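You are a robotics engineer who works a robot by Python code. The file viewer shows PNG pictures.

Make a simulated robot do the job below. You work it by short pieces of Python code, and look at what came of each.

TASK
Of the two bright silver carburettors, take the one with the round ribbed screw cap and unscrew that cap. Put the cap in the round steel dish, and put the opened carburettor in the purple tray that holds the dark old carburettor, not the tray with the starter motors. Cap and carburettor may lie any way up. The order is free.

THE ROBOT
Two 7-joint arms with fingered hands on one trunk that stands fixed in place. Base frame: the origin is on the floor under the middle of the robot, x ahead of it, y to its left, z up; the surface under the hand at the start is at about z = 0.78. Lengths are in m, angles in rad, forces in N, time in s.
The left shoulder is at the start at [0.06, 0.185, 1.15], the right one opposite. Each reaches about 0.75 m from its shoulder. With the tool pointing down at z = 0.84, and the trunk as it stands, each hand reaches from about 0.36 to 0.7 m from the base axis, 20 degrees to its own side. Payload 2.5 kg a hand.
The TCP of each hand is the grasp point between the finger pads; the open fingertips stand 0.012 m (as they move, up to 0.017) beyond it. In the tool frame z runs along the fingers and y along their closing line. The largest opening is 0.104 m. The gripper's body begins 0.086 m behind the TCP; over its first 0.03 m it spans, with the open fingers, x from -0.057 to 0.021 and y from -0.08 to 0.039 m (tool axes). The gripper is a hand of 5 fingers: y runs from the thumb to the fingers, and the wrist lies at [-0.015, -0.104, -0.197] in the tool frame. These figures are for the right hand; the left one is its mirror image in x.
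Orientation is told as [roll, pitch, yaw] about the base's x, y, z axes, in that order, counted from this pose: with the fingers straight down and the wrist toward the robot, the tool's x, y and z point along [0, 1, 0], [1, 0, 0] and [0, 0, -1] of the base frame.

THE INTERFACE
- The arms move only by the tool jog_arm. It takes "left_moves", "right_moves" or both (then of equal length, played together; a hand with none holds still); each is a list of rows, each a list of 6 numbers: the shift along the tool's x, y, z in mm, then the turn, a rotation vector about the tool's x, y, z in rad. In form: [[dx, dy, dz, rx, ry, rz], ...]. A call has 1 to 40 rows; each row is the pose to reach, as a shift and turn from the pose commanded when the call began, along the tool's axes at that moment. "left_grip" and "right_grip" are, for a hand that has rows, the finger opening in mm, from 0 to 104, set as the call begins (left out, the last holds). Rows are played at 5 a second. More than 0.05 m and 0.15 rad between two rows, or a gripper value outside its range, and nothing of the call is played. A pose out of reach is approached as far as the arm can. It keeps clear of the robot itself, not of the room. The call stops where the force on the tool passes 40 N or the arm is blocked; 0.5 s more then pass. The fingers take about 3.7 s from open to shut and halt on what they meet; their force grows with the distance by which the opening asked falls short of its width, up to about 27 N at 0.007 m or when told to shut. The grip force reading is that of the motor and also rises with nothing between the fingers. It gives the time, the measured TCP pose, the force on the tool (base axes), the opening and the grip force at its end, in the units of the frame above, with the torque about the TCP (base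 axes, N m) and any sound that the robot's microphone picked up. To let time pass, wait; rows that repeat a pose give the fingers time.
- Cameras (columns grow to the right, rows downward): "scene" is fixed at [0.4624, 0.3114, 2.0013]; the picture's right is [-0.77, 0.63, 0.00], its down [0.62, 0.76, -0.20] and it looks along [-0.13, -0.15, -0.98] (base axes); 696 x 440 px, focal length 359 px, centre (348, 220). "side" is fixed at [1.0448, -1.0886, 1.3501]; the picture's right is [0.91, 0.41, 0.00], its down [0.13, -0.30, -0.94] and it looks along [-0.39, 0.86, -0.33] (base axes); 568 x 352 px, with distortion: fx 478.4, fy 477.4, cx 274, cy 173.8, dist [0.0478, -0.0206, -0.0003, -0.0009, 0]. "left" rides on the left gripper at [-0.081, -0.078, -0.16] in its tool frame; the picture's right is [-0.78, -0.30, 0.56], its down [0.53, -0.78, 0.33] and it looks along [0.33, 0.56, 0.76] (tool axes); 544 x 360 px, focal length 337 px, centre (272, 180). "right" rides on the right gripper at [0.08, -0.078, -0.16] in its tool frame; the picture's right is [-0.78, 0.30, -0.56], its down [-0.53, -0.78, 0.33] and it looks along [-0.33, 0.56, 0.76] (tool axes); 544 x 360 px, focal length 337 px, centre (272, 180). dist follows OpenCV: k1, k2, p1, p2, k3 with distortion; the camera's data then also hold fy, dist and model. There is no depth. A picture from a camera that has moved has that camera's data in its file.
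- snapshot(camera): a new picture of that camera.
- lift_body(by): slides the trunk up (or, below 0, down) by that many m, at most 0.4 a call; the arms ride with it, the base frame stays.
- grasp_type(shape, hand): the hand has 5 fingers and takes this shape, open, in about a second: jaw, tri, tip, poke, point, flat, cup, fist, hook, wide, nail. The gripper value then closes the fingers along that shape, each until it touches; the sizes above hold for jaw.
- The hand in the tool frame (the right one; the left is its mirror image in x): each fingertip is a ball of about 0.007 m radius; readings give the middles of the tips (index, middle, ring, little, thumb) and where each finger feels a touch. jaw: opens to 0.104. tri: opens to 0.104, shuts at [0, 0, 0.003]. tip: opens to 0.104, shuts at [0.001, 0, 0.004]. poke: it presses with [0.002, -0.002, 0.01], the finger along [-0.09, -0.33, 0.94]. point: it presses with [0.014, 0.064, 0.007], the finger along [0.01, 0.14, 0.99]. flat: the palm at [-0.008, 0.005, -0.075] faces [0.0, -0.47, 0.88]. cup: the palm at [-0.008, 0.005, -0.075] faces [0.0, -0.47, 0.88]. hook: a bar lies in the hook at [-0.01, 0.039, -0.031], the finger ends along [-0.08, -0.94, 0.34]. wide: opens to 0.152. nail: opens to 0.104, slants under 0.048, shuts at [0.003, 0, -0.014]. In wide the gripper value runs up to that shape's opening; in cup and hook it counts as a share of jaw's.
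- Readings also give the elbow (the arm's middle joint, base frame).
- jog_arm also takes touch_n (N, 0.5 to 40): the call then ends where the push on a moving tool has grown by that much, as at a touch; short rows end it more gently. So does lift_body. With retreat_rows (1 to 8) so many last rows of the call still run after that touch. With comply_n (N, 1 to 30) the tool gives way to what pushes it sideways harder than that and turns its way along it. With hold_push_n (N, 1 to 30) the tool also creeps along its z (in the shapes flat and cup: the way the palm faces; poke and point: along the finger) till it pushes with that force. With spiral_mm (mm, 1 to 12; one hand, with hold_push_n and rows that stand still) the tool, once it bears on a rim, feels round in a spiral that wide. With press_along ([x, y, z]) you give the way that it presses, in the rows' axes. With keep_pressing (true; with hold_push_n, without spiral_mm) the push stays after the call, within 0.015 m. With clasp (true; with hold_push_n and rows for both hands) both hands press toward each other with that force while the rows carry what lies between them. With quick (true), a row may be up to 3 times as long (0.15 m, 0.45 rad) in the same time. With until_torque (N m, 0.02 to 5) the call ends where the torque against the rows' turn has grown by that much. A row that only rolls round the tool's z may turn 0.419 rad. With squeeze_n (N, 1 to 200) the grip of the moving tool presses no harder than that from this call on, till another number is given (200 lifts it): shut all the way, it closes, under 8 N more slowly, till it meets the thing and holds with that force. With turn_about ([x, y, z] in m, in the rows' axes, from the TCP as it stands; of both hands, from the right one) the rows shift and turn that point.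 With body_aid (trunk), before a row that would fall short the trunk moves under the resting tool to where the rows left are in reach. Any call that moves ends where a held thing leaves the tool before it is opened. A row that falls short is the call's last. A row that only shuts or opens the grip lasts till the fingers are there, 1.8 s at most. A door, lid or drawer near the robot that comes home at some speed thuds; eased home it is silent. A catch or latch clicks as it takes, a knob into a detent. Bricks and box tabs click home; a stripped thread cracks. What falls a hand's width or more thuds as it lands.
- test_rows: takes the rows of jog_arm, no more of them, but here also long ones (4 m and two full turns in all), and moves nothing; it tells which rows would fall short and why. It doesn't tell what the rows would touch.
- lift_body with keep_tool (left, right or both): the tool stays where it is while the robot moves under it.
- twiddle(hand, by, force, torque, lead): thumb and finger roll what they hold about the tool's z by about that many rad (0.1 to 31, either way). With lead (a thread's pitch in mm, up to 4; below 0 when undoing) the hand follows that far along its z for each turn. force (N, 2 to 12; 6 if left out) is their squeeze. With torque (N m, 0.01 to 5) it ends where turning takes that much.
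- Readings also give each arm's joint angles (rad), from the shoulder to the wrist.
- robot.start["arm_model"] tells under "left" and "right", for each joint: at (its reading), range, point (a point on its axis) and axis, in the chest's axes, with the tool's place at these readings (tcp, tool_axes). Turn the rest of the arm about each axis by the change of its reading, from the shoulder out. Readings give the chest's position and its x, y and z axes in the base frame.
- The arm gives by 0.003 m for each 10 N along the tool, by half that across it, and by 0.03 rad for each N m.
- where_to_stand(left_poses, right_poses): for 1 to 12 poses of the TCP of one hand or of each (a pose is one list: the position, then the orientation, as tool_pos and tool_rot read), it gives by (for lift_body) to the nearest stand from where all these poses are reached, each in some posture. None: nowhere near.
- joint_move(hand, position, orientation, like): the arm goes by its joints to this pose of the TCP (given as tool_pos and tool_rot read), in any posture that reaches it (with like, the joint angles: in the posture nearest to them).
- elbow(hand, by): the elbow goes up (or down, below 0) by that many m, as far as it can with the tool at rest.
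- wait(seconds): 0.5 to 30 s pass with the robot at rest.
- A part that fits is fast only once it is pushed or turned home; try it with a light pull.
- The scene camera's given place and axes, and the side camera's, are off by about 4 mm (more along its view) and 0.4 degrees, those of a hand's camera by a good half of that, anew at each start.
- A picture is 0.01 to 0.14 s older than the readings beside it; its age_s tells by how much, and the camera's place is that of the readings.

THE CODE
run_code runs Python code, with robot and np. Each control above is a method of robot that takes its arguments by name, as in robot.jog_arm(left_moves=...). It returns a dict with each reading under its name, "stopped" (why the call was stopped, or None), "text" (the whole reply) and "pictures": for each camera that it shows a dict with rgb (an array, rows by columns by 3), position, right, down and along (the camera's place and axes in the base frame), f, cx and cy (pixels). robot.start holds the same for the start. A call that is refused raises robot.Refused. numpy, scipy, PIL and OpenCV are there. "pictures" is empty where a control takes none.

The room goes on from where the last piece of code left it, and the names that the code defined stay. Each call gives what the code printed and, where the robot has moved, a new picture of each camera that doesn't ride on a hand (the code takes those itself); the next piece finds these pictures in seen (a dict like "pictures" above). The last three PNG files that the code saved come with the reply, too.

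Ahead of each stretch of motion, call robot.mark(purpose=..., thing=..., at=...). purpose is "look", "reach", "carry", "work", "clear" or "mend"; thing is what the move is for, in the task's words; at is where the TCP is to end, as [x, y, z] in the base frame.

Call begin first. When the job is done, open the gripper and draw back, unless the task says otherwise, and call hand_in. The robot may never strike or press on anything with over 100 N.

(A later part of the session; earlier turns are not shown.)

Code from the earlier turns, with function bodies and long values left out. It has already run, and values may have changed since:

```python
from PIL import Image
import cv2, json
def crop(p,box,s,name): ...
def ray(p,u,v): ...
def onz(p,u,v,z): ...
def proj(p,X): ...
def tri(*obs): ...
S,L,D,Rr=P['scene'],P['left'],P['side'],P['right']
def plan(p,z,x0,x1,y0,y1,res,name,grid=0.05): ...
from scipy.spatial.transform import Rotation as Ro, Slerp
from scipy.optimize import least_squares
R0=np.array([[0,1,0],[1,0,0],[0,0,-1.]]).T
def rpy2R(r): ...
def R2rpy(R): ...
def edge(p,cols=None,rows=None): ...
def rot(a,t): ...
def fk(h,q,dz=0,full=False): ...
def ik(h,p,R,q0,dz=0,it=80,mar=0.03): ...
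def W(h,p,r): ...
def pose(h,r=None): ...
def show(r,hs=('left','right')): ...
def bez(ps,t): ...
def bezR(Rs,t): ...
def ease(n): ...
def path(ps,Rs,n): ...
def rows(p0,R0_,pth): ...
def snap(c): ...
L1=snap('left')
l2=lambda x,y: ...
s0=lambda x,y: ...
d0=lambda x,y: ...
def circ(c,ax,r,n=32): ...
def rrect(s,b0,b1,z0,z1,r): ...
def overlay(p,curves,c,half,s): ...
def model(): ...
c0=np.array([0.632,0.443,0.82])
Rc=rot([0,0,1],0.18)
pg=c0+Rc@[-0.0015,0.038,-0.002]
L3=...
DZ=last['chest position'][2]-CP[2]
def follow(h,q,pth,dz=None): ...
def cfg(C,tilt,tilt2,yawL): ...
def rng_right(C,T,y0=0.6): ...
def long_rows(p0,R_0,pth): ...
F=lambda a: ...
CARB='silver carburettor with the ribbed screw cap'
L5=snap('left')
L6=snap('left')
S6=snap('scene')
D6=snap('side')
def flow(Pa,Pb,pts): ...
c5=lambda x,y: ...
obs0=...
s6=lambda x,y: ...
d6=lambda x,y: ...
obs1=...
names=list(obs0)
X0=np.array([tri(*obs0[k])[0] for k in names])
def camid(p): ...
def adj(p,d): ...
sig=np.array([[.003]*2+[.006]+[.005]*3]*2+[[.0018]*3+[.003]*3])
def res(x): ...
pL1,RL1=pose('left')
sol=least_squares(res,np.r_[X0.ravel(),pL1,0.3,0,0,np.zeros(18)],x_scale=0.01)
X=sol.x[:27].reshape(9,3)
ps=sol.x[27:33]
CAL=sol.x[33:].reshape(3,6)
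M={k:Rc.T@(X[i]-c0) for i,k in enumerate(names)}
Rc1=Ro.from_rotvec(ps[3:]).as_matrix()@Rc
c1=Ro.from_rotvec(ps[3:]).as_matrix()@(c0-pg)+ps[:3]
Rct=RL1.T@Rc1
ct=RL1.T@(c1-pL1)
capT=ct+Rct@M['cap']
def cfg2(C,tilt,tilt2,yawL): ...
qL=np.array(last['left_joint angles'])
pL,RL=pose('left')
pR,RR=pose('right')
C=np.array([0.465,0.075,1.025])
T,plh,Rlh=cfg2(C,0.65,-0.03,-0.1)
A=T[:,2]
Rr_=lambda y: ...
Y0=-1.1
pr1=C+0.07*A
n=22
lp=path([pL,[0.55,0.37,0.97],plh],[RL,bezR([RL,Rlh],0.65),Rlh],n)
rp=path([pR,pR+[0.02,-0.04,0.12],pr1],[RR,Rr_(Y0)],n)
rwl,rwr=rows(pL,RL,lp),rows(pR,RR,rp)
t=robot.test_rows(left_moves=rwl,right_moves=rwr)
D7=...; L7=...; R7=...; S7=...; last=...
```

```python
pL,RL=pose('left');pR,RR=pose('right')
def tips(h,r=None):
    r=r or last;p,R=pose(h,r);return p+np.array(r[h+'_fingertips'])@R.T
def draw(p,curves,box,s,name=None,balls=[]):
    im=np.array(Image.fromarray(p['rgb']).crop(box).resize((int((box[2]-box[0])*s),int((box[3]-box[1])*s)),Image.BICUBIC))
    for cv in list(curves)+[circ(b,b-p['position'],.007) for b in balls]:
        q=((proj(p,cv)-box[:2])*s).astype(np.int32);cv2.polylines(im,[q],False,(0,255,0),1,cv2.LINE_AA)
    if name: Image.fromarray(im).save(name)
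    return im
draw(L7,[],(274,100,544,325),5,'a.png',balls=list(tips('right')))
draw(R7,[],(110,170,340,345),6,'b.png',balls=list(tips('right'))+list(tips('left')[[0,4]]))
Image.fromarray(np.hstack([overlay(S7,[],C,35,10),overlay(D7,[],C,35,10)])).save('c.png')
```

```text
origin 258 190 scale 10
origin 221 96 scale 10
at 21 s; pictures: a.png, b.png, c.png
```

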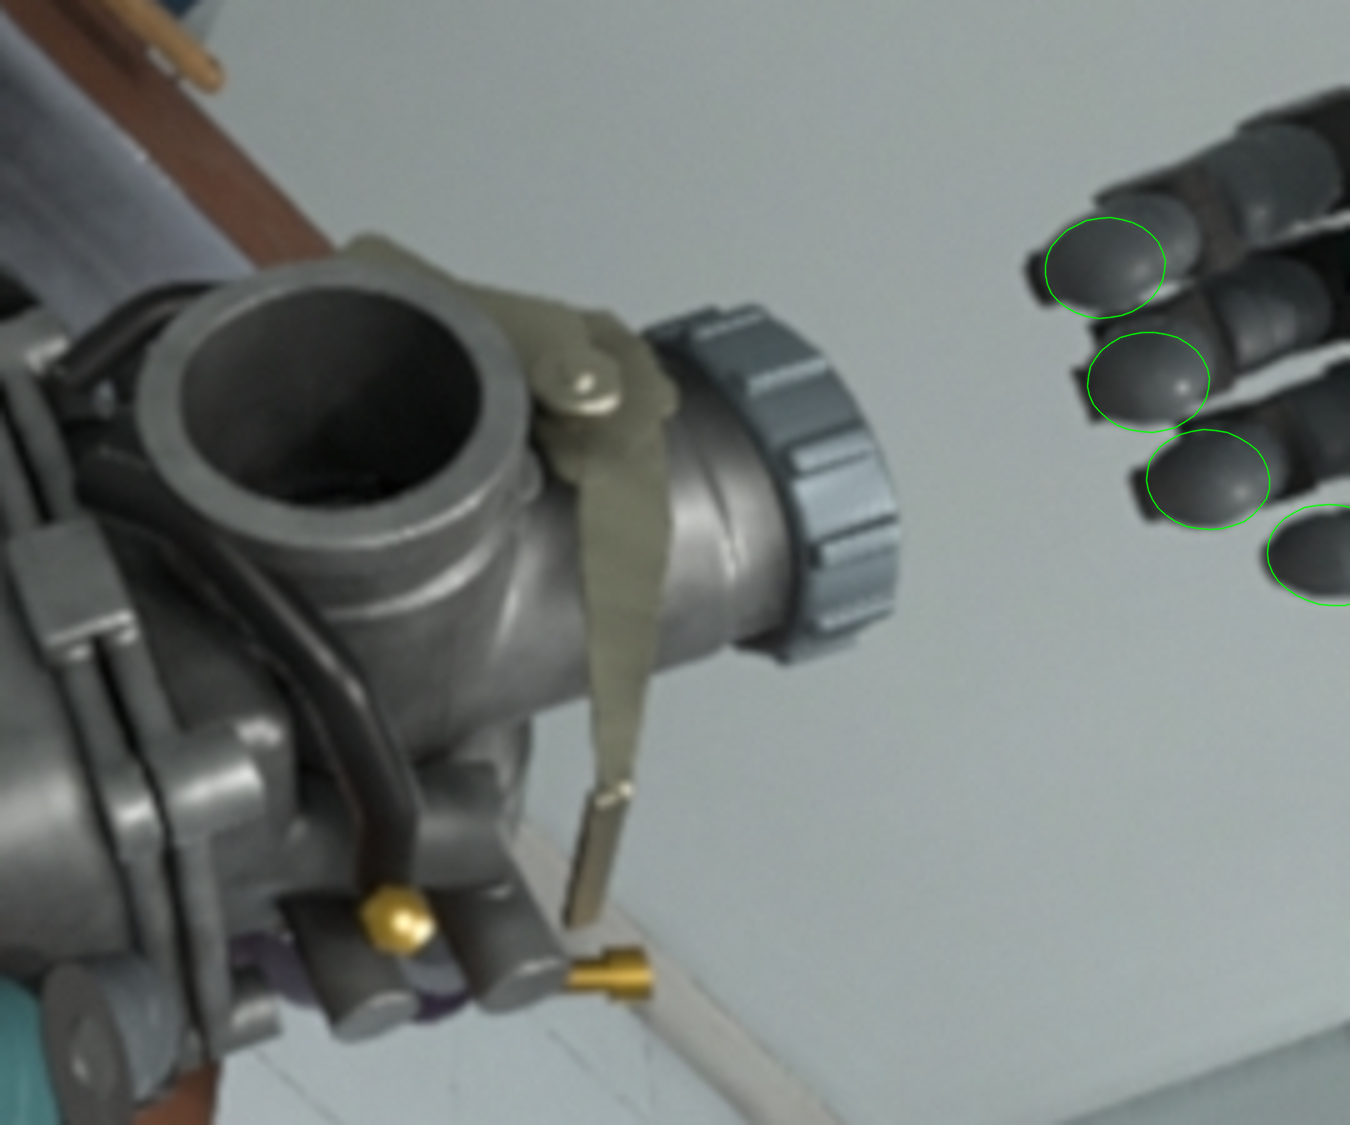

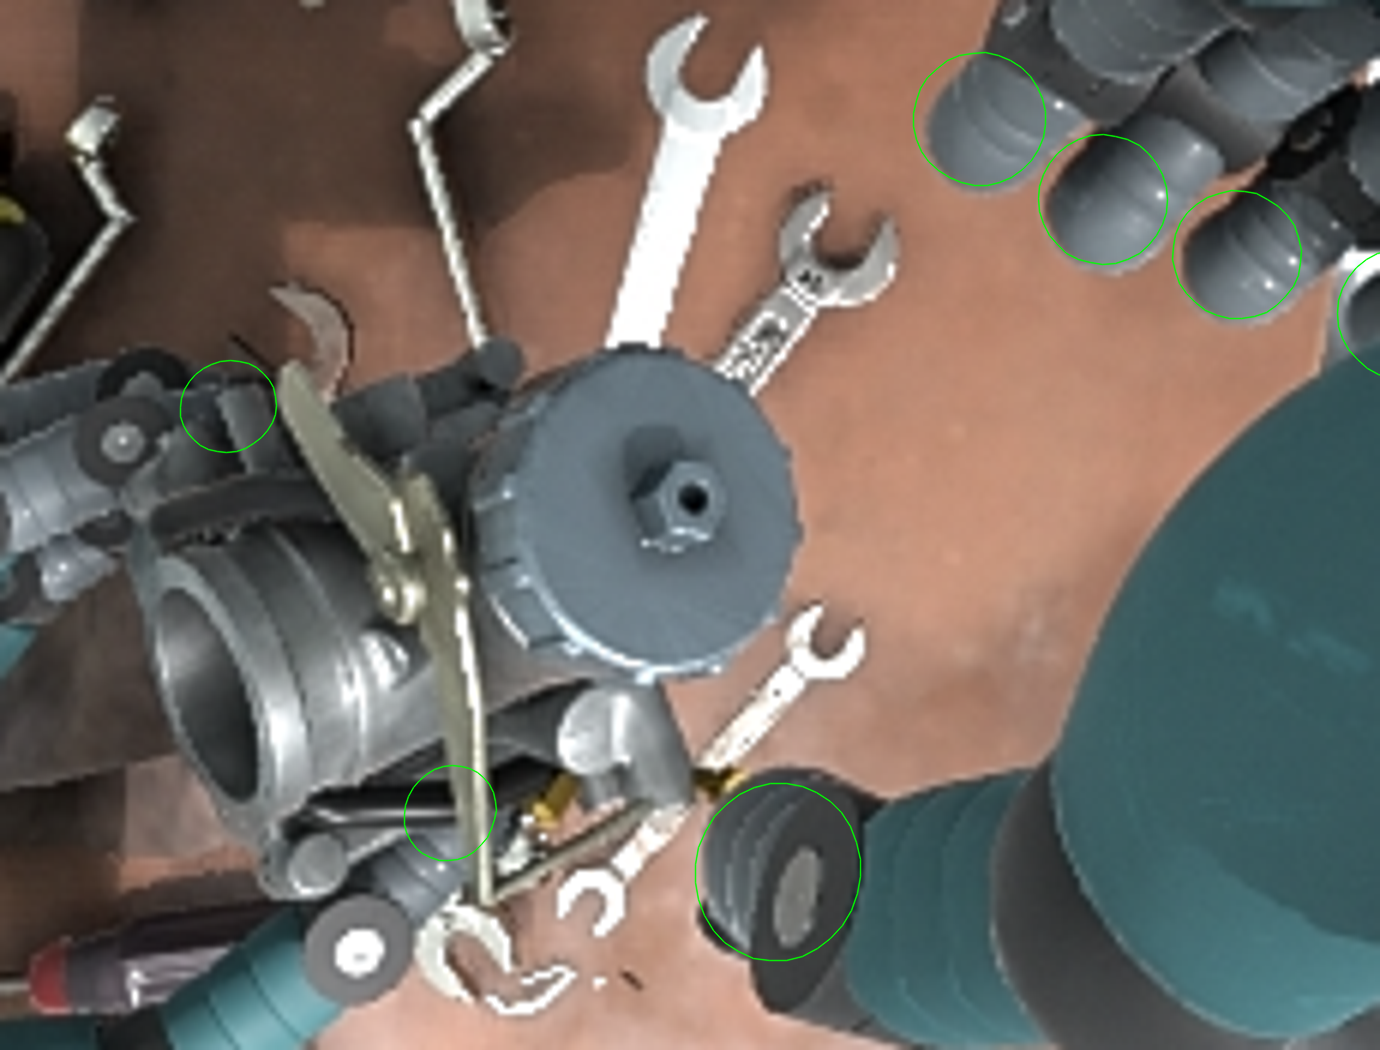

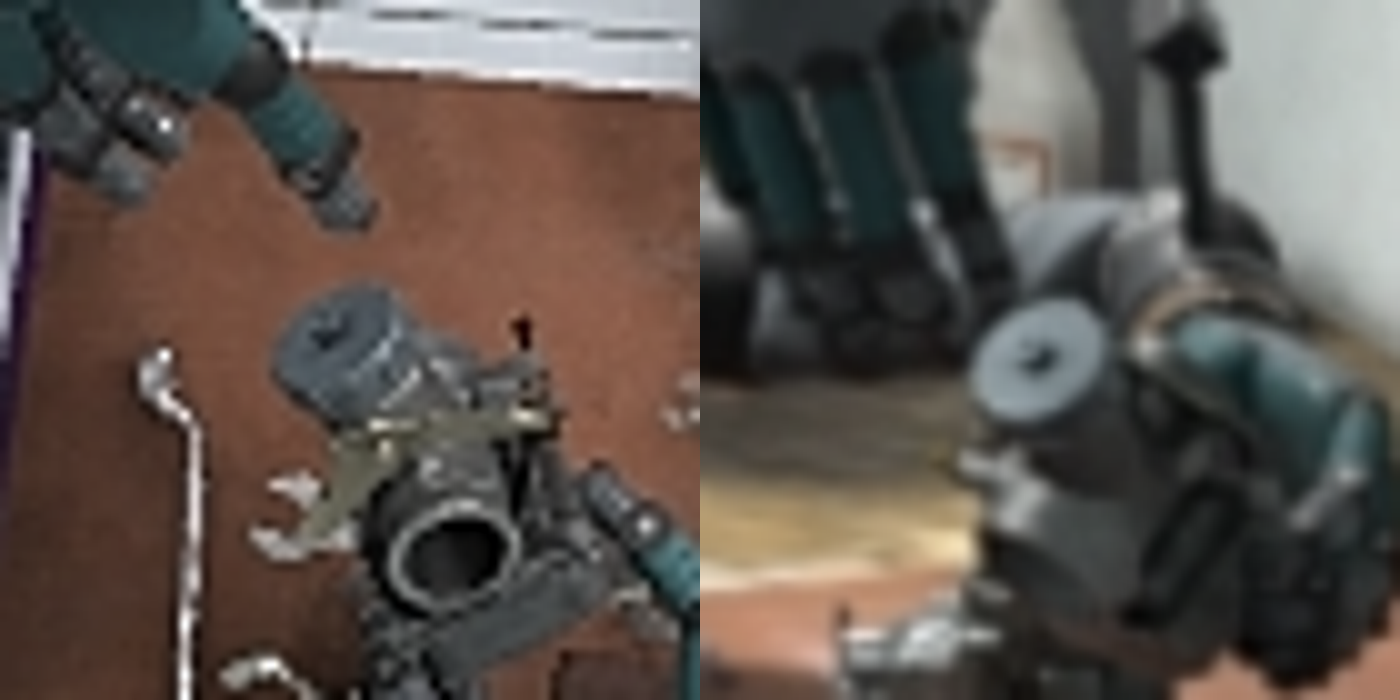

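```python
l7=lambda x,y:(L7,274+x/5,100+y/5);r7=lambda x,y:(R7,110+x/6,170+y/6);s7=lambda x,y:(S7,258+x/10,190+y/10);d7=lambda x,y:(D7,221+(x-700)/10,96+y/10)
obs2={'bore':[l7(333,398),r7(208,692),s7(453,553)],'pivot':[l7(585,378),r7(392,597)],'ltip':[l7(614,795),r7(486,897)],'brass2':[l7(398,920),r7(545,815)],
 'btip':[l7(650,973),r7(735,778)],'boss1':[l7(375,1016)],'boss2':[l7(528,985)],'nub':[r7(693,497)],'cap':[]}
obs0['cap']=[];obs1['cap']=[]
rim=[(2,0,[r7(*q) for q in [(680,355),(745,395),(790,470),(795,570),(760,632),(690,670),(610,662),(555,620),(515,540),(520,460),(575,375)]]+[l7(*q) for q in [(765,315),(820,365),(865,430),(890,490),(897,560),(885,615)]]),
 (2,1,[l7(*q) for q in [(690,345),(745,400),(785,470),(803,550),(800,620),(770,650),(655,330)]]+[r7(*q) for q in [(475,520),(490,600),(530,645)]]),
 (0,0,[(L3,*c5(*q)) for q in [(1005,78),(1070,140),(1150,235),(1215,340),(1248,410)]]),
 (0,1,[(L3,*c5(*q)) for q in [(910,160),(985,245),(1060,355),(1120,445)]]),
 (1,0,[(L6,*c5(*q)) for q in [(1075,320),(1140,380),(1190,470),(1211,560)]]),
 (1,1,[(L6,*c5(*q)) for q in [(970,362),(1040,410),(1090,490),(1112,590),(1095,660)]])]
tp=tips('right');tipobs=[(tp[0],l7(1101,268)),(tp[1],l7(1145,383)),(tp[2],l7(1204,480)),(tp[0],r7(988,127)),(tp[1],r7(1109,207)),(tp[2],r7(1244,260))]
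sig=np.array([[.003]*2+[.006]+[.005]*3]*2+[[.0018]*3+[.003]*3]*2)
def ptcirc(p,u,v,c,ax,r):
    q=proj(p,circ(c,ax,r,72));a,b=q[:-1],q[1:];d=b-a;t=np.clip(((np.array([u,v])-a)*d).sum(1)/(d*d).sum(1),0,1);e=np.array([u,v])-a-t[:,None]*d
    n=np.linalg.norm(e,axis=1);i=n.argmin();return n[i]*np.sign(d[i,0]*e[i,1]-d[i,1]*e[i,0])
def unpack(x):
    X=x[:27].reshape(9,3);poses=[(np.eye(3),pg)]+[(Ro.from_rotvec(x[30+6*i:33+6*i]).as_matrix(),x[27+6*i:30+6*i]) for i in range(2)]
    ax=Rc@np.array([x[39],-1,x[40]]);ax/=np.linalg.norm(ax);return X,poses,ax,x[41],x[42],x[43:].reshape(4,6)
def res(x):
    X,poses,ax,rad,hh,cal=unpack(x);o=[]
    tr=lambda j,Y:(Y-pg)@poses[j][0].T+poses[j][1]
    for j,ob in enumerate((obs0,obs1,obs2)):
        XX=tr(j,X)
        for i,k in enumerate(names):
            for p,u,v in ob[k]: o+=list((proj(adj(p,cal[camid(p)]),XX[i])-[u,v])/(1.2 if camid(p)>=2 else .5))
    for j,lo,pts in rim:
        c=tr(j,X[8]+ax*hh*(.5-lo))
        for p,u,v in pts:o.append(ptcirc(adj(p,cal[camid(p)]),u,v,c,poses[j][0]@ax,rad))
    for Y,(p,u,v) in tipobs:o+=list(proj(adj(p,cal[camid(p)]),Y)-[u,v])
    return np.r_[o,np.cross(X[7]-X[8],ax)/0.0002,(cal/sig).ravel()]
Rt=RL@RL1.T
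x0=np.r_[X.ravel(),ps,pL+Rt@(ps[:3]-pL1),Ro.from_matrix(Rt@Ro.from_rotvec(ps[3:]).as_matrix()).as_rotvec(),0,0,0.02,0.01,np.zeros(24)]
sol=least_squares(res,x0,x_scale=0.01,loss='soft_l1',max_nfev=30)
X_,poses,ax,rad,hh,CAL=unpack(sol.x);print(np.sqrt(np.mean(sol.fun**2)),rad,hh,sol.x[39:41]);print(CAL)
Cm=poses[2][0]@(X_[8]-pg)+poses[2][1];Am=poses[2][0]@ax;print(Cm,Am,'planned',C,A)
cov=np.linalg.inv(sol.jac.T@sol.jac);print('sd',np.sqrt(np.diag(cov))[[24,25,26,36,37,38,39,40]])
def capcur(c,a): return [circ(c+a*hh/2,a,rad),circ(c-a*hh/2,a,rad),np.array([c+a*.013,c-a*.11])]
cal=lambda p:adj(p,CAL[camid(p)])
draw(cal(L7),capcur(Cm,Am),(214,100,484,325),4,'a.png');draw(cal(R7),capcur(Cm,Am),(110,170,340,345),5,'b.png')
Image.fromarray(np.hstack([overlay(cal(S7),capcur(Cm,Am),C,35,10),overlay(cal(D7),capcur(Cm,Am),C,35,10)])).save('c.png')
```

```text
0.6336400838709522 0.019664768634215124 0.010812381827458584 [-0.0034  0.0149]
[[-0.0006  0.0001  0.0014  0.0006 -0.0012  0.0011]
 [ 0.0001  0.0007 -0.0003 -0.0023  0.0006  0.0011]
 [-0.0007  0.0007  0.0017  0.      0.0071 -0.003 ]
 [-0.0008 -0.0008 -0.0007  0.0007 -0.0006  0.0012]]
[0.4658 0.0695 1.0173] [-0.0567 -0.6324  0.7726] planned [0.465 0.075 1.025] [-0.03   -0.6049  0.7957]
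sd [0.0009 0.0006 0.0011 0.0194 0.0218 0.0135 0.0132 0.0167]
origin 258 190 scale 10
origin 221 95 scale 10
at 21 s; pictures: a.png, b.png, c.png
```

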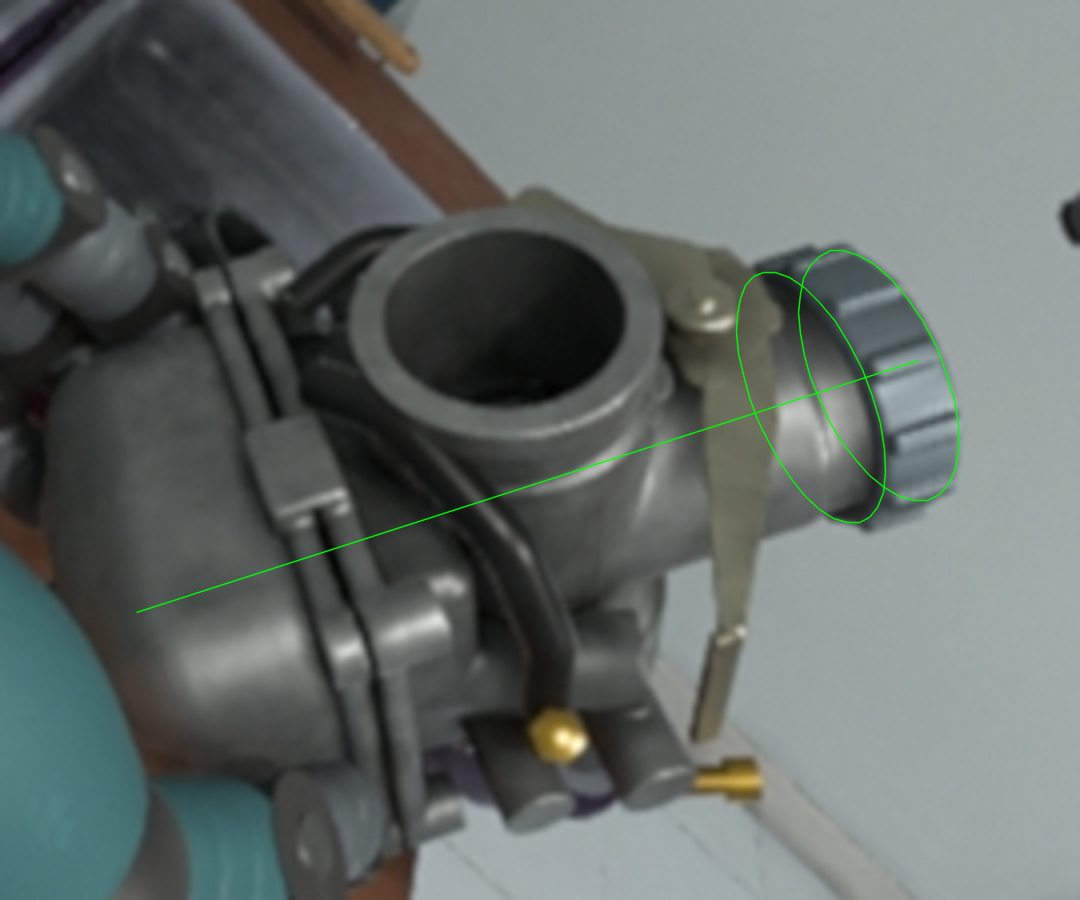

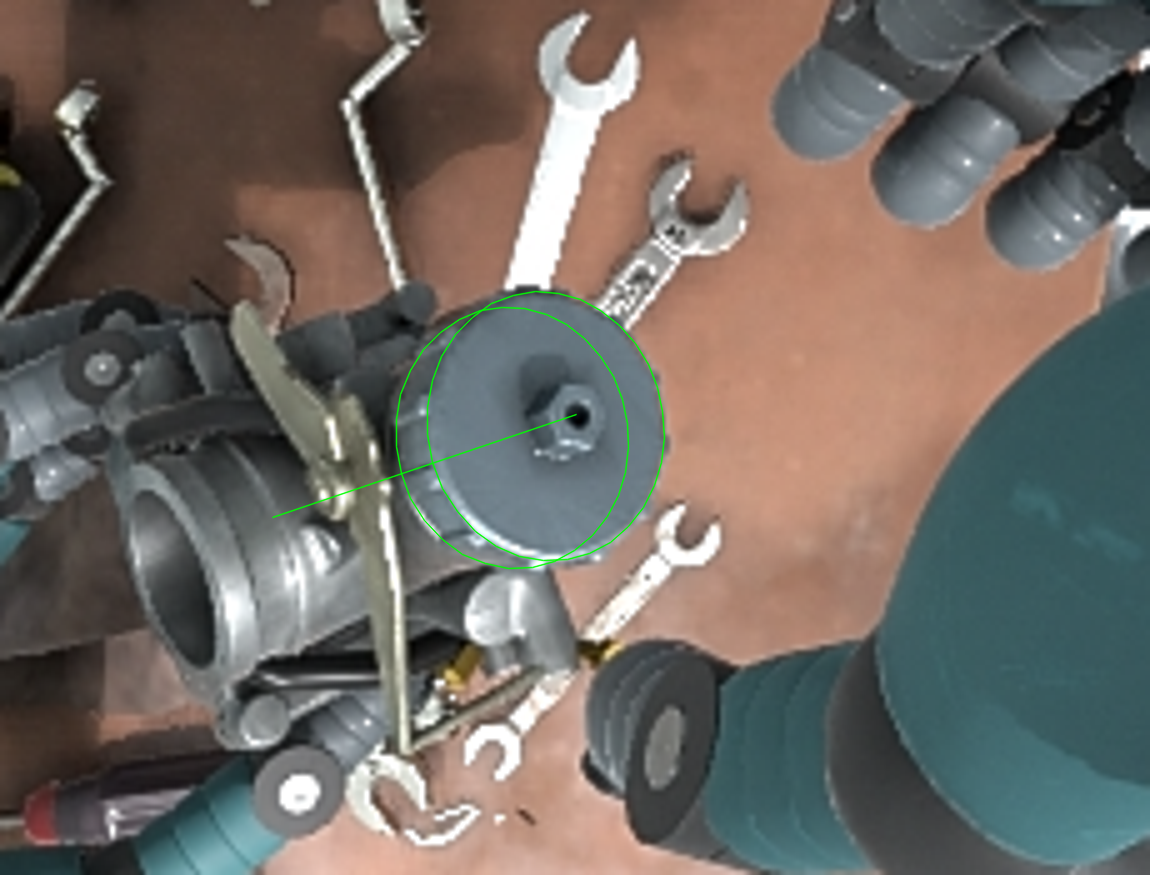

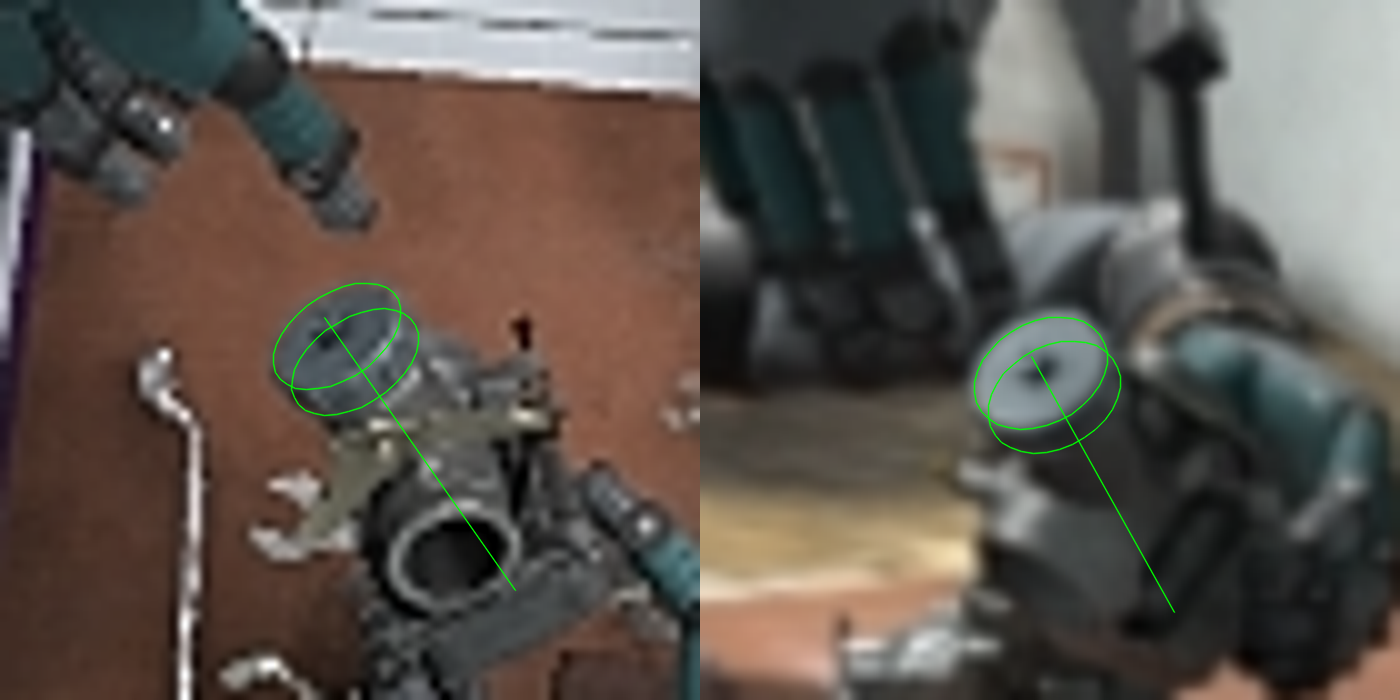

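```python
def frameA(a):
    v=np.cross(A,a);return Ro.from_rotvec(v).as_matrix()@T
Tm=frameA(Am);Rr_=lambda y:Tm@rot([0,0,1],y)@R0
G=np.array([-0.0018,0.0006,0.004])
Y0=-1.2
pgr=Cm-Rr_(Y0)@G
rp=path([pR,pgr+0.03*Am,pgr],[RR,Rr_(Y0),Rr_(Y0)],7)
rwr=rows(pR,RR,rp)
t=robot.test_rows(right_moves=rwr+long_rows(pR,RR,[(Cm-Rr_(y)@G,Rr_(y)) for y in np.linspace(Y0,1.0,12)]));print(t['text'])
CAP='round ribbed screw cap'
robot.mark(purpose='reach',thing=CAP,at=F(pgr))
last=robot.jog_arm(right_moves=rwr,right_grip=54); show(last)
def look2(c,a):
    global Lp,Rp
    Lp=snap('left');Rp=snap('right');Rp['isR']=True
    draw(cal(Lp),capcur(c,a),(254,100,524,325),4,'a.png');draw(cal(Rp),capcur(c,a),(140,140,370,345),5,'b.png')
look2(Cm,Am)
p,R=pose('right');print('cap in tool',R.T@(Cm-p),R.T@Am)
```

```text
every row is in reach
right fingertips at the last pose, as now bent (base frame): [[0.48, 0.097, 1.04], [0.494, 0.09, 1.035], [0.508, 0.081, 1.034], [0.519, 0.066, 1.037], [0.443, 0.045, 0.996]]
t 23.1 stopped None
  left_tool_pos: [0.4698, 0.1333, 0.9497]
  left_tool_rot: [-1.371, 0.037, -0.099]
  left_ft_force: [0.2, -0.1, -4.9]
  left_ft_torque: [0.11, 0.02, 0.03]
  left_width: 0.0506
  left_finger_force: 27.2
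  left_shape: jaw
  left_fingertips: [[-0.0051, 0.0388, 0.0042], [0.0124, 0.0371, 0.004], [0.0271, 0.0312, -0.0001], [0.0432, 0.0333, -0.0121], [0.0009, -0.0337, 0.0028]]
  left_touch: [[-0.0049, 0.0338, 0.0041], [0.012, 0.0329, 0.0032], -, -, [0.0005, -0.0289, 0.004]]
  left_joint angles: [0.653, 1.147, -0.55, 1.796, 2.271, -0.698, 0.485]
  left_elbow: [0.1469, 0.4284, 0.9296]
  right_tool_pos: [0.4667, 0.068, 1.0207]
  right_tool_rot: [0.344, 0.607, -1.105]
  right_ft_force: [0.2, 0.3, 0.3]
  right_ft_torque: [-0.02, 0.03, 0.04]
  right_width: 0.0529
  right_finger_force: 0.0
  right_shape: jaw
  right_fingertips: [[0.006, 0.0345, 0.0041], [-0.0112, 0.034, 0.0039], [-0.027, 0.0343, 0.0003], [-0.0426, 0.0332, -0.0097], [-0.0004, -0.0348, 0.0027]]
  right_joint angles: [2.117, 0.155, -1.552, 1.278, -1.306, 1.644, -0.681]
  right_elbow: [0.2887, -0.207, 1.1597]
  right joints allow a turn about the tool's z of: [0.698, -1.92]
  trunk travel left (down, up): [-0.575, 0.275]
  chest position: [0.0039, 0.002, 1.0189]
cap in tool [-0.0014  0.0005  0.0036] [ 0.0027  0.0025 -1.    ]
at 23 s; pictures: scene, side, a.png, b.png
```

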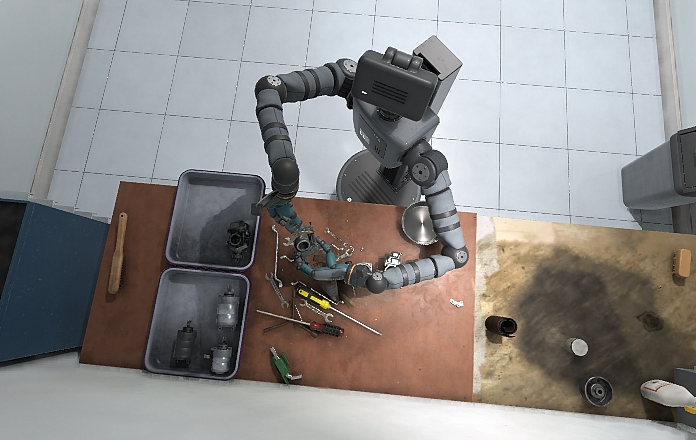

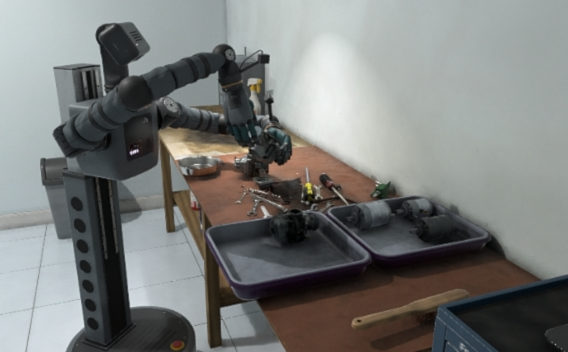

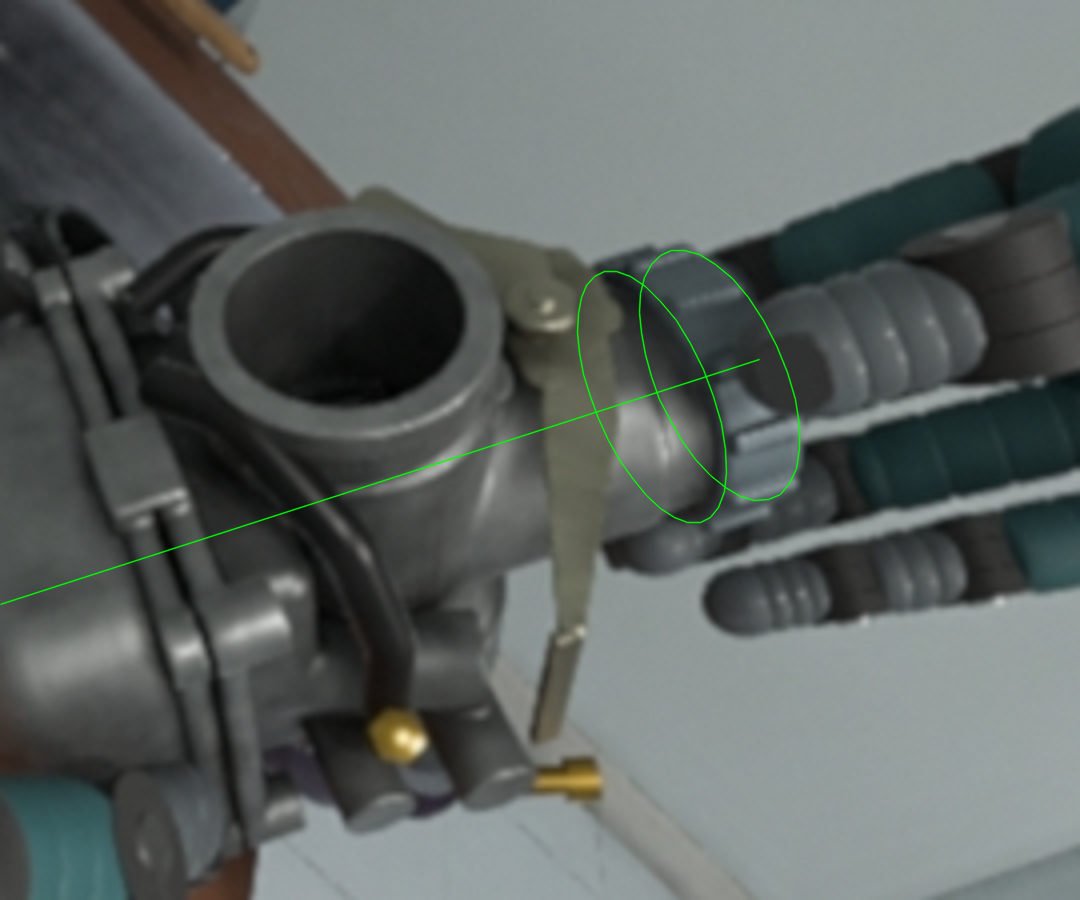

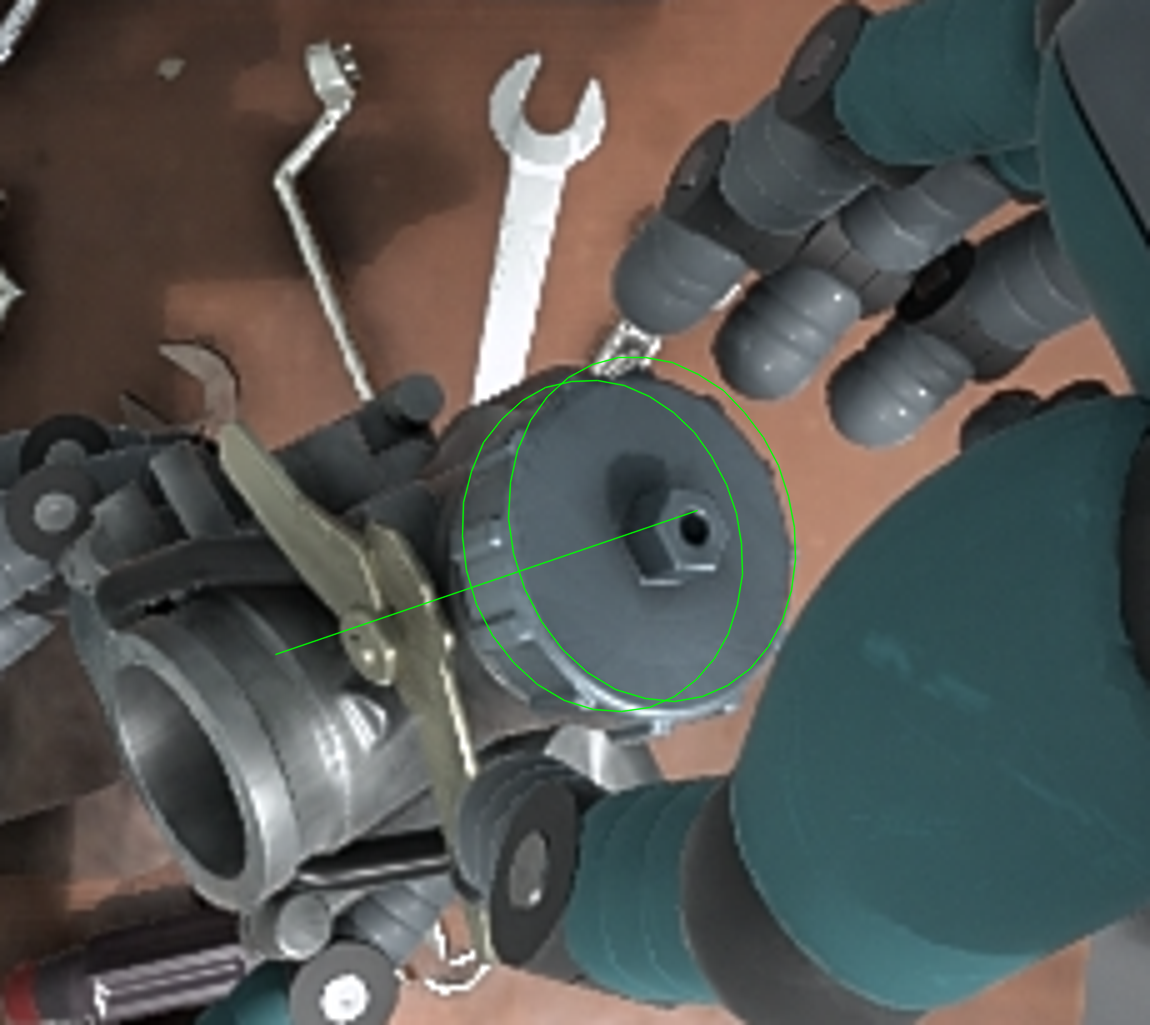

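```python
draw(cal(Lp),capcur(Cm,Am),(380,140,520,280),7,'a.png',balls=list(tips('right')))
def nub_in_tool(Rp,u,v,z):
    p,R=pose('right');o,d=ray(cal(Rp),u,v);o=R.T@(o-p);d=R.T@d;return o+d*(z-o[2])/d[2]
hn=np.linalg.norm(X_[7]-X_[8]);print(hn)
print(nub_in_tool(Rp,140+694/5,140+528/5,0.0036-hn))
```

```text
0.01304440837242328
[-0.0016 -0.0016 -0.0094]
at 23 s; pictures: a.png
```

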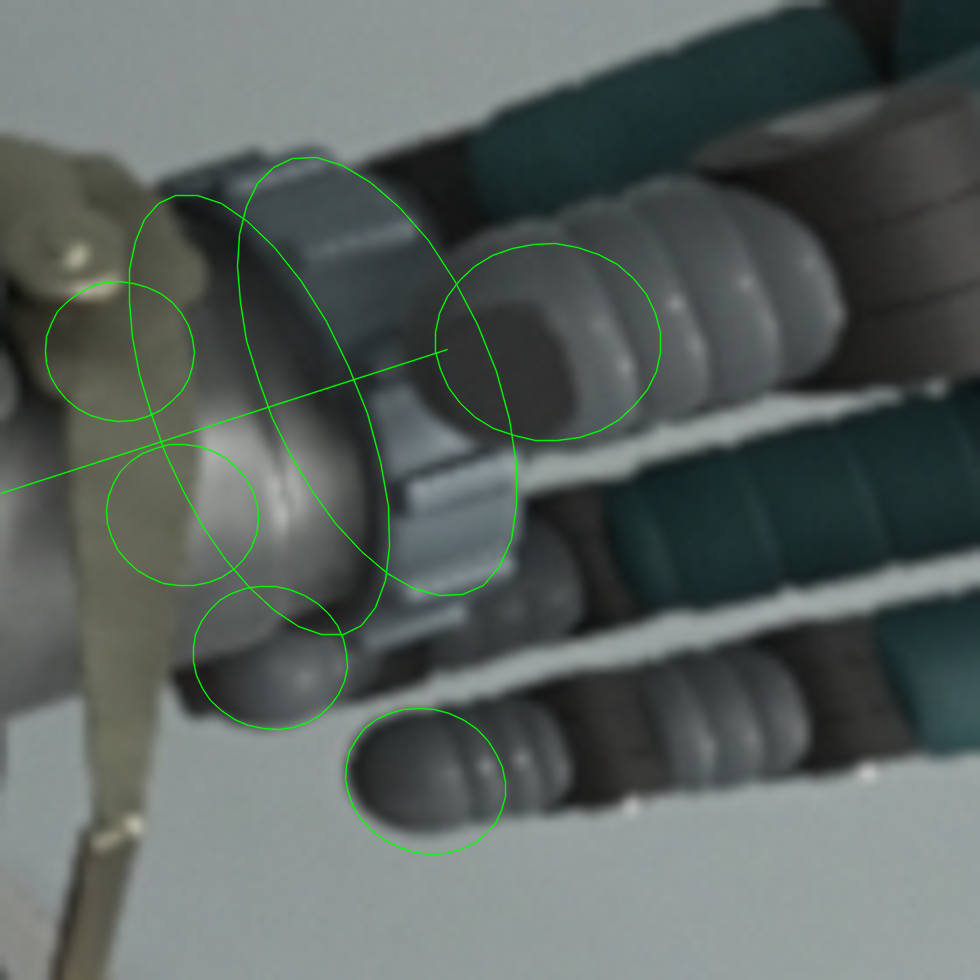

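```python
robot.mark(purpose='reach',thing=CAP,at=F(pgr))
last=robot.jog_arm(right_moves=[[0.1,-2.0,0,0,0,0]]*5,right_grip=20); show(last)
look2(Cm,Am)
```

```text
t 24.5 stopped None
  left_tool_pos: [0.4696, 0.1333, 0.9499]
  left_tool_rot: [-1.371, 0.037, -0.101]
  left_ft_force: [-0.1, -0.1, -5.0]
  left_mean force: [-0.38, -0.16, -4.46]
  left_ft_torque: [0.08, -0.04, -0.01]
  left_width: 0.0503
  left_finger_force: 26.9
  left_shape: jaw
  left_fingertips: [[-0.0051, 0.0388, 0.0042], [0.0124, 0.0371, 0.004], [0.0271, 0.0312, -0.0001], [0.0432, 0.0333, -0.0121], [0.0009, -0.0337, 0.0028]]
  left_touch: [[-0.0046, 0.0338, 0.004], [0.012, 0.0328, 0.0026], -, -, [0.0027, -0.0291, 0.0039]]
  left_joint angles: [0.653, 1.145, -0.55, 1.796, 2.271, -0.7, 0.483]
  left_elbow: [0.1469, 0.4284, 0.9296]
  right_tool_pos: [0.4666, 0.0704, 1.022]
  right_tool_rot: [0.344, 0.607, -1.104]
  right_ft_force: [1.1, 0.4, 0.4]
  right_mean force: [0.21, 0.01, 0.27]
  right_ft_torque: [-0.02, 0.02, 0.03]
  right_width: 0.0302
  right_finger_force: 18.6
  right_shape: jaw
  right_fingertips: [[0.0075, 0.0238, 0.0047], [-0.0123, 0.0237, 0.0044], [-0.0267, 0.0163, -0.0003], [-0.043, 0.0185, -0.0113], [-0.0004, -0.023, 0.0029]]
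  right_touch: [[0.0041, 0.02, 0.0039], [-0.0114, 0.0198, 0.0044], -, -, [-0.0012, -0.0183, 0.0032]]
  right_joint angles: [2.119, 0.148, -1.55, 1.271, -1.306, 1.646, -0.681]
  right_elbow: [0.29, -0.2051, 1.1601]
  right joints allow a turn about the tool's z of: [0.698, -1.92]
  trunk travel left (down, up): [-0.575, 0.275]
  chest position: [0.0039, 0.002, 1.0189]
at 25 s; pictures: scene, side, a.png, b.png
```

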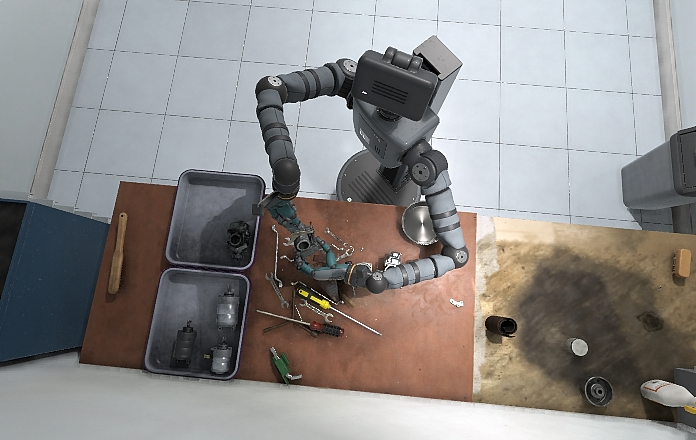

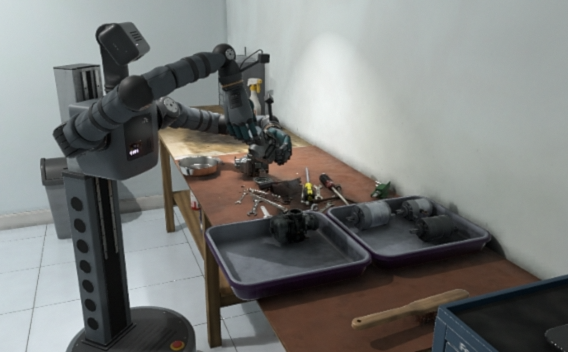

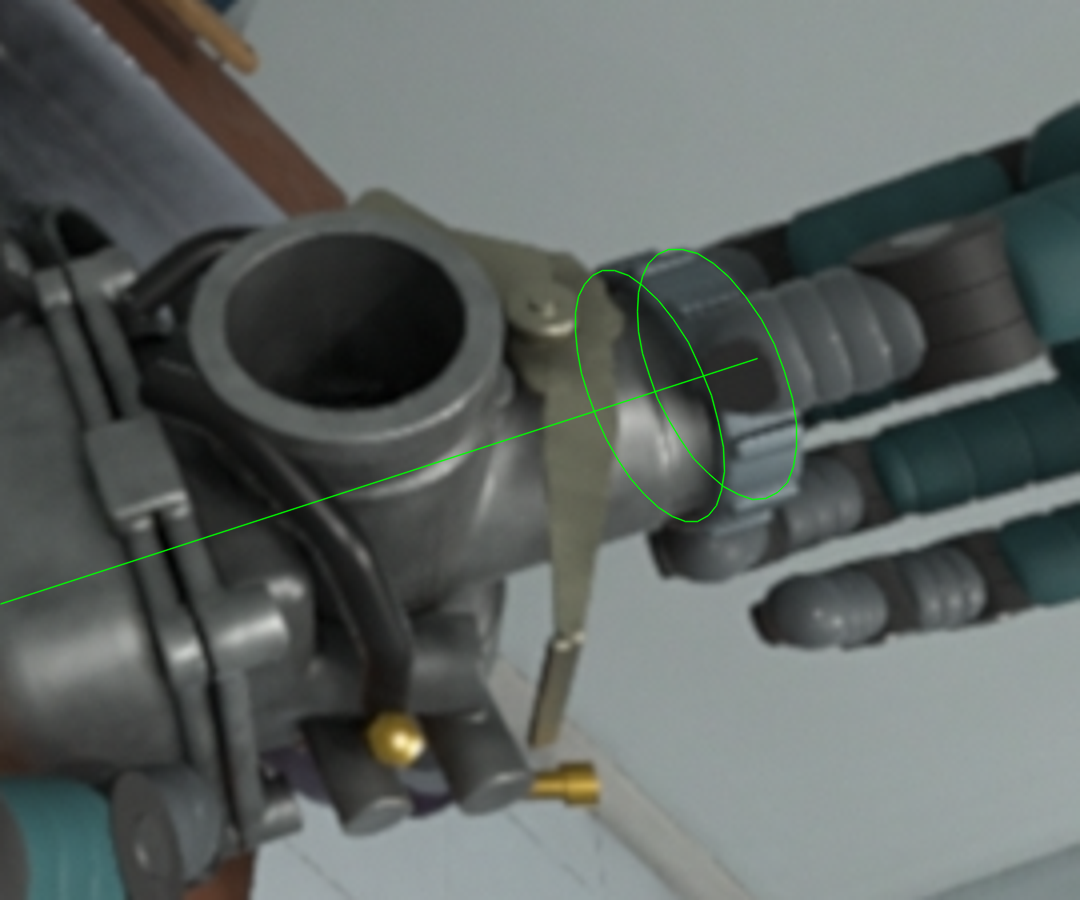

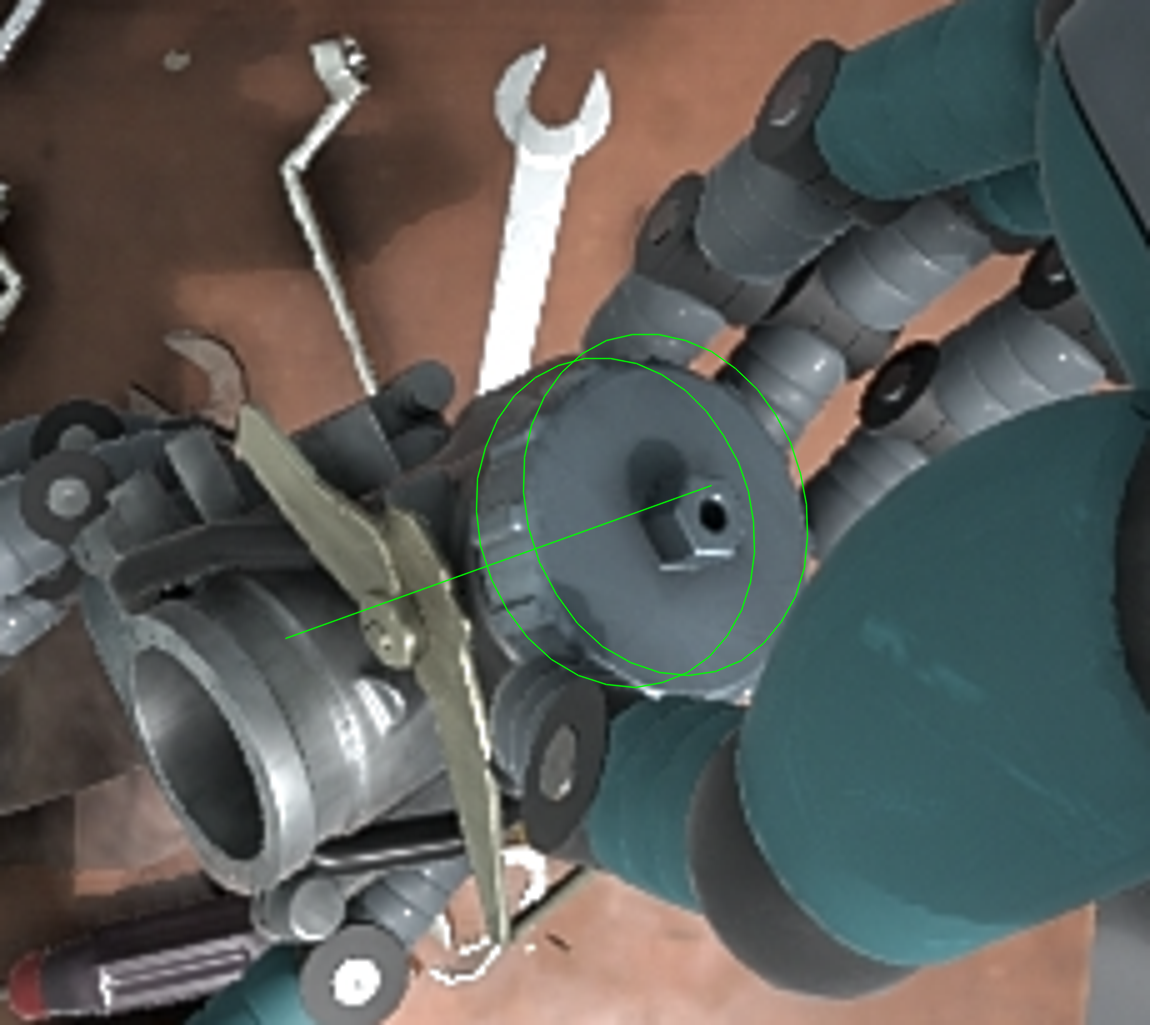

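```python
print(nub_in_tool(Rp,140+712/5,140+514/5,0.0036-hn))
G=np.array([-0.0025,0.0006,0.004])
La,Ra=Lp,Rp
def turnrows(ang,n,dz=0,dx=0,dy=0): return [[float(dx*t),float(dy*t),float(dz*t),0.,0.,float(ang*t)] for t in ease(n)]
def brief(r):
    print('t',r['t'],'stopped',r['stopped'])
    for l in r['text'].split('\n'):
        if not any(k in l for k in ['shape','elbow','chest','trunk','left_joint']) and not l.startswith('t:'): print(' ',l)
    p,R=pose('right',r)
    print('right F,T in tool',R.T@r['right_ft_force'],R.T@r['right_ft_torque'],'yaw',Ro.from_matrix(Tm.T@R@R0.T).as_rotvec(),'G at',p+R@G)
robot.mark(purpose='work',thing=CAP,at=F(pose('right')[0]))
last=robot.jog_arm(right_moves=turnrows(-0.5,7,-0.1),turn_about=F(G),until_torque=0.6); brief(last)
look2(Cm,Am)
```

```text
[-0.0037  0.0003 -0.0094]
t 26.4 stopped None
  left_tool_pos: [0.4692, 0.1331, 0.9497]
  left_tool_rot: [-1.379, 0.039, -0.101]
  left_ft_force: [-0.5, -0.2, -2.9]
  left_ft_torque: [0.07, -0.04, 0.08]
  left_width: 0.0503
  left_finger_force: 26.8
  left_fingertips: [[-0.0051, 0.0388, 0.0042], [0.0124, 0.0371, 0.004], [0.0271, 0.0312, -0.0001], [0.0432, 0.0333, -0.0121], [0.0009, -0.0337, 0.0028]]
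  left_touch: [[-0.0061, 0.0339, 0.0044], [0.0124, 0.0329, 0.0028], -, -, [0.0012, -0.0289, 0.004]]
  right_tool_pos: [0.466, 0.0708, 1.0222]
  right_tool_rot: [0.586, 0.382, -0.604]
  right_ft_force: [-0.8, 0.6, -0.6]
  right_ft_torque: [-0.01, 0.03, -0.07]
  right_width: 0.0278
  right_finger_force: 27.1
  right_fingertips: [[0.0062, 0.0242, 0.0042], [-0.0105, 0.0257, 0.0042], [-0.0267, 0.0163, -0.0003], [-0.043, 0.0185, -0.0113], [-0.0006, -0.0224, 0.0018]]
  right_touch: [[0.0042, 0.0203, 0.0035], [-0.0106, 0.0214, 0.0042], -, -, [-0.0008, -0.0185, 0.0024]]
  right_joint angles: [2.105, 0.312, -1.536, 1.6, -1.531, 1.419, -0.902]
  right joints allow a turn about the tool's z of: [1.222, -1.396]
right F,T in tool [-0.481  -0.7035  0.796 ] [-0.0253  0.0026  0.0725] yaw [-0.0003 -0.002  -0.7012] G at [0.4651 0.0716 1.0176]
at 26 s; pictures: scene, side, a.png, b.png
```

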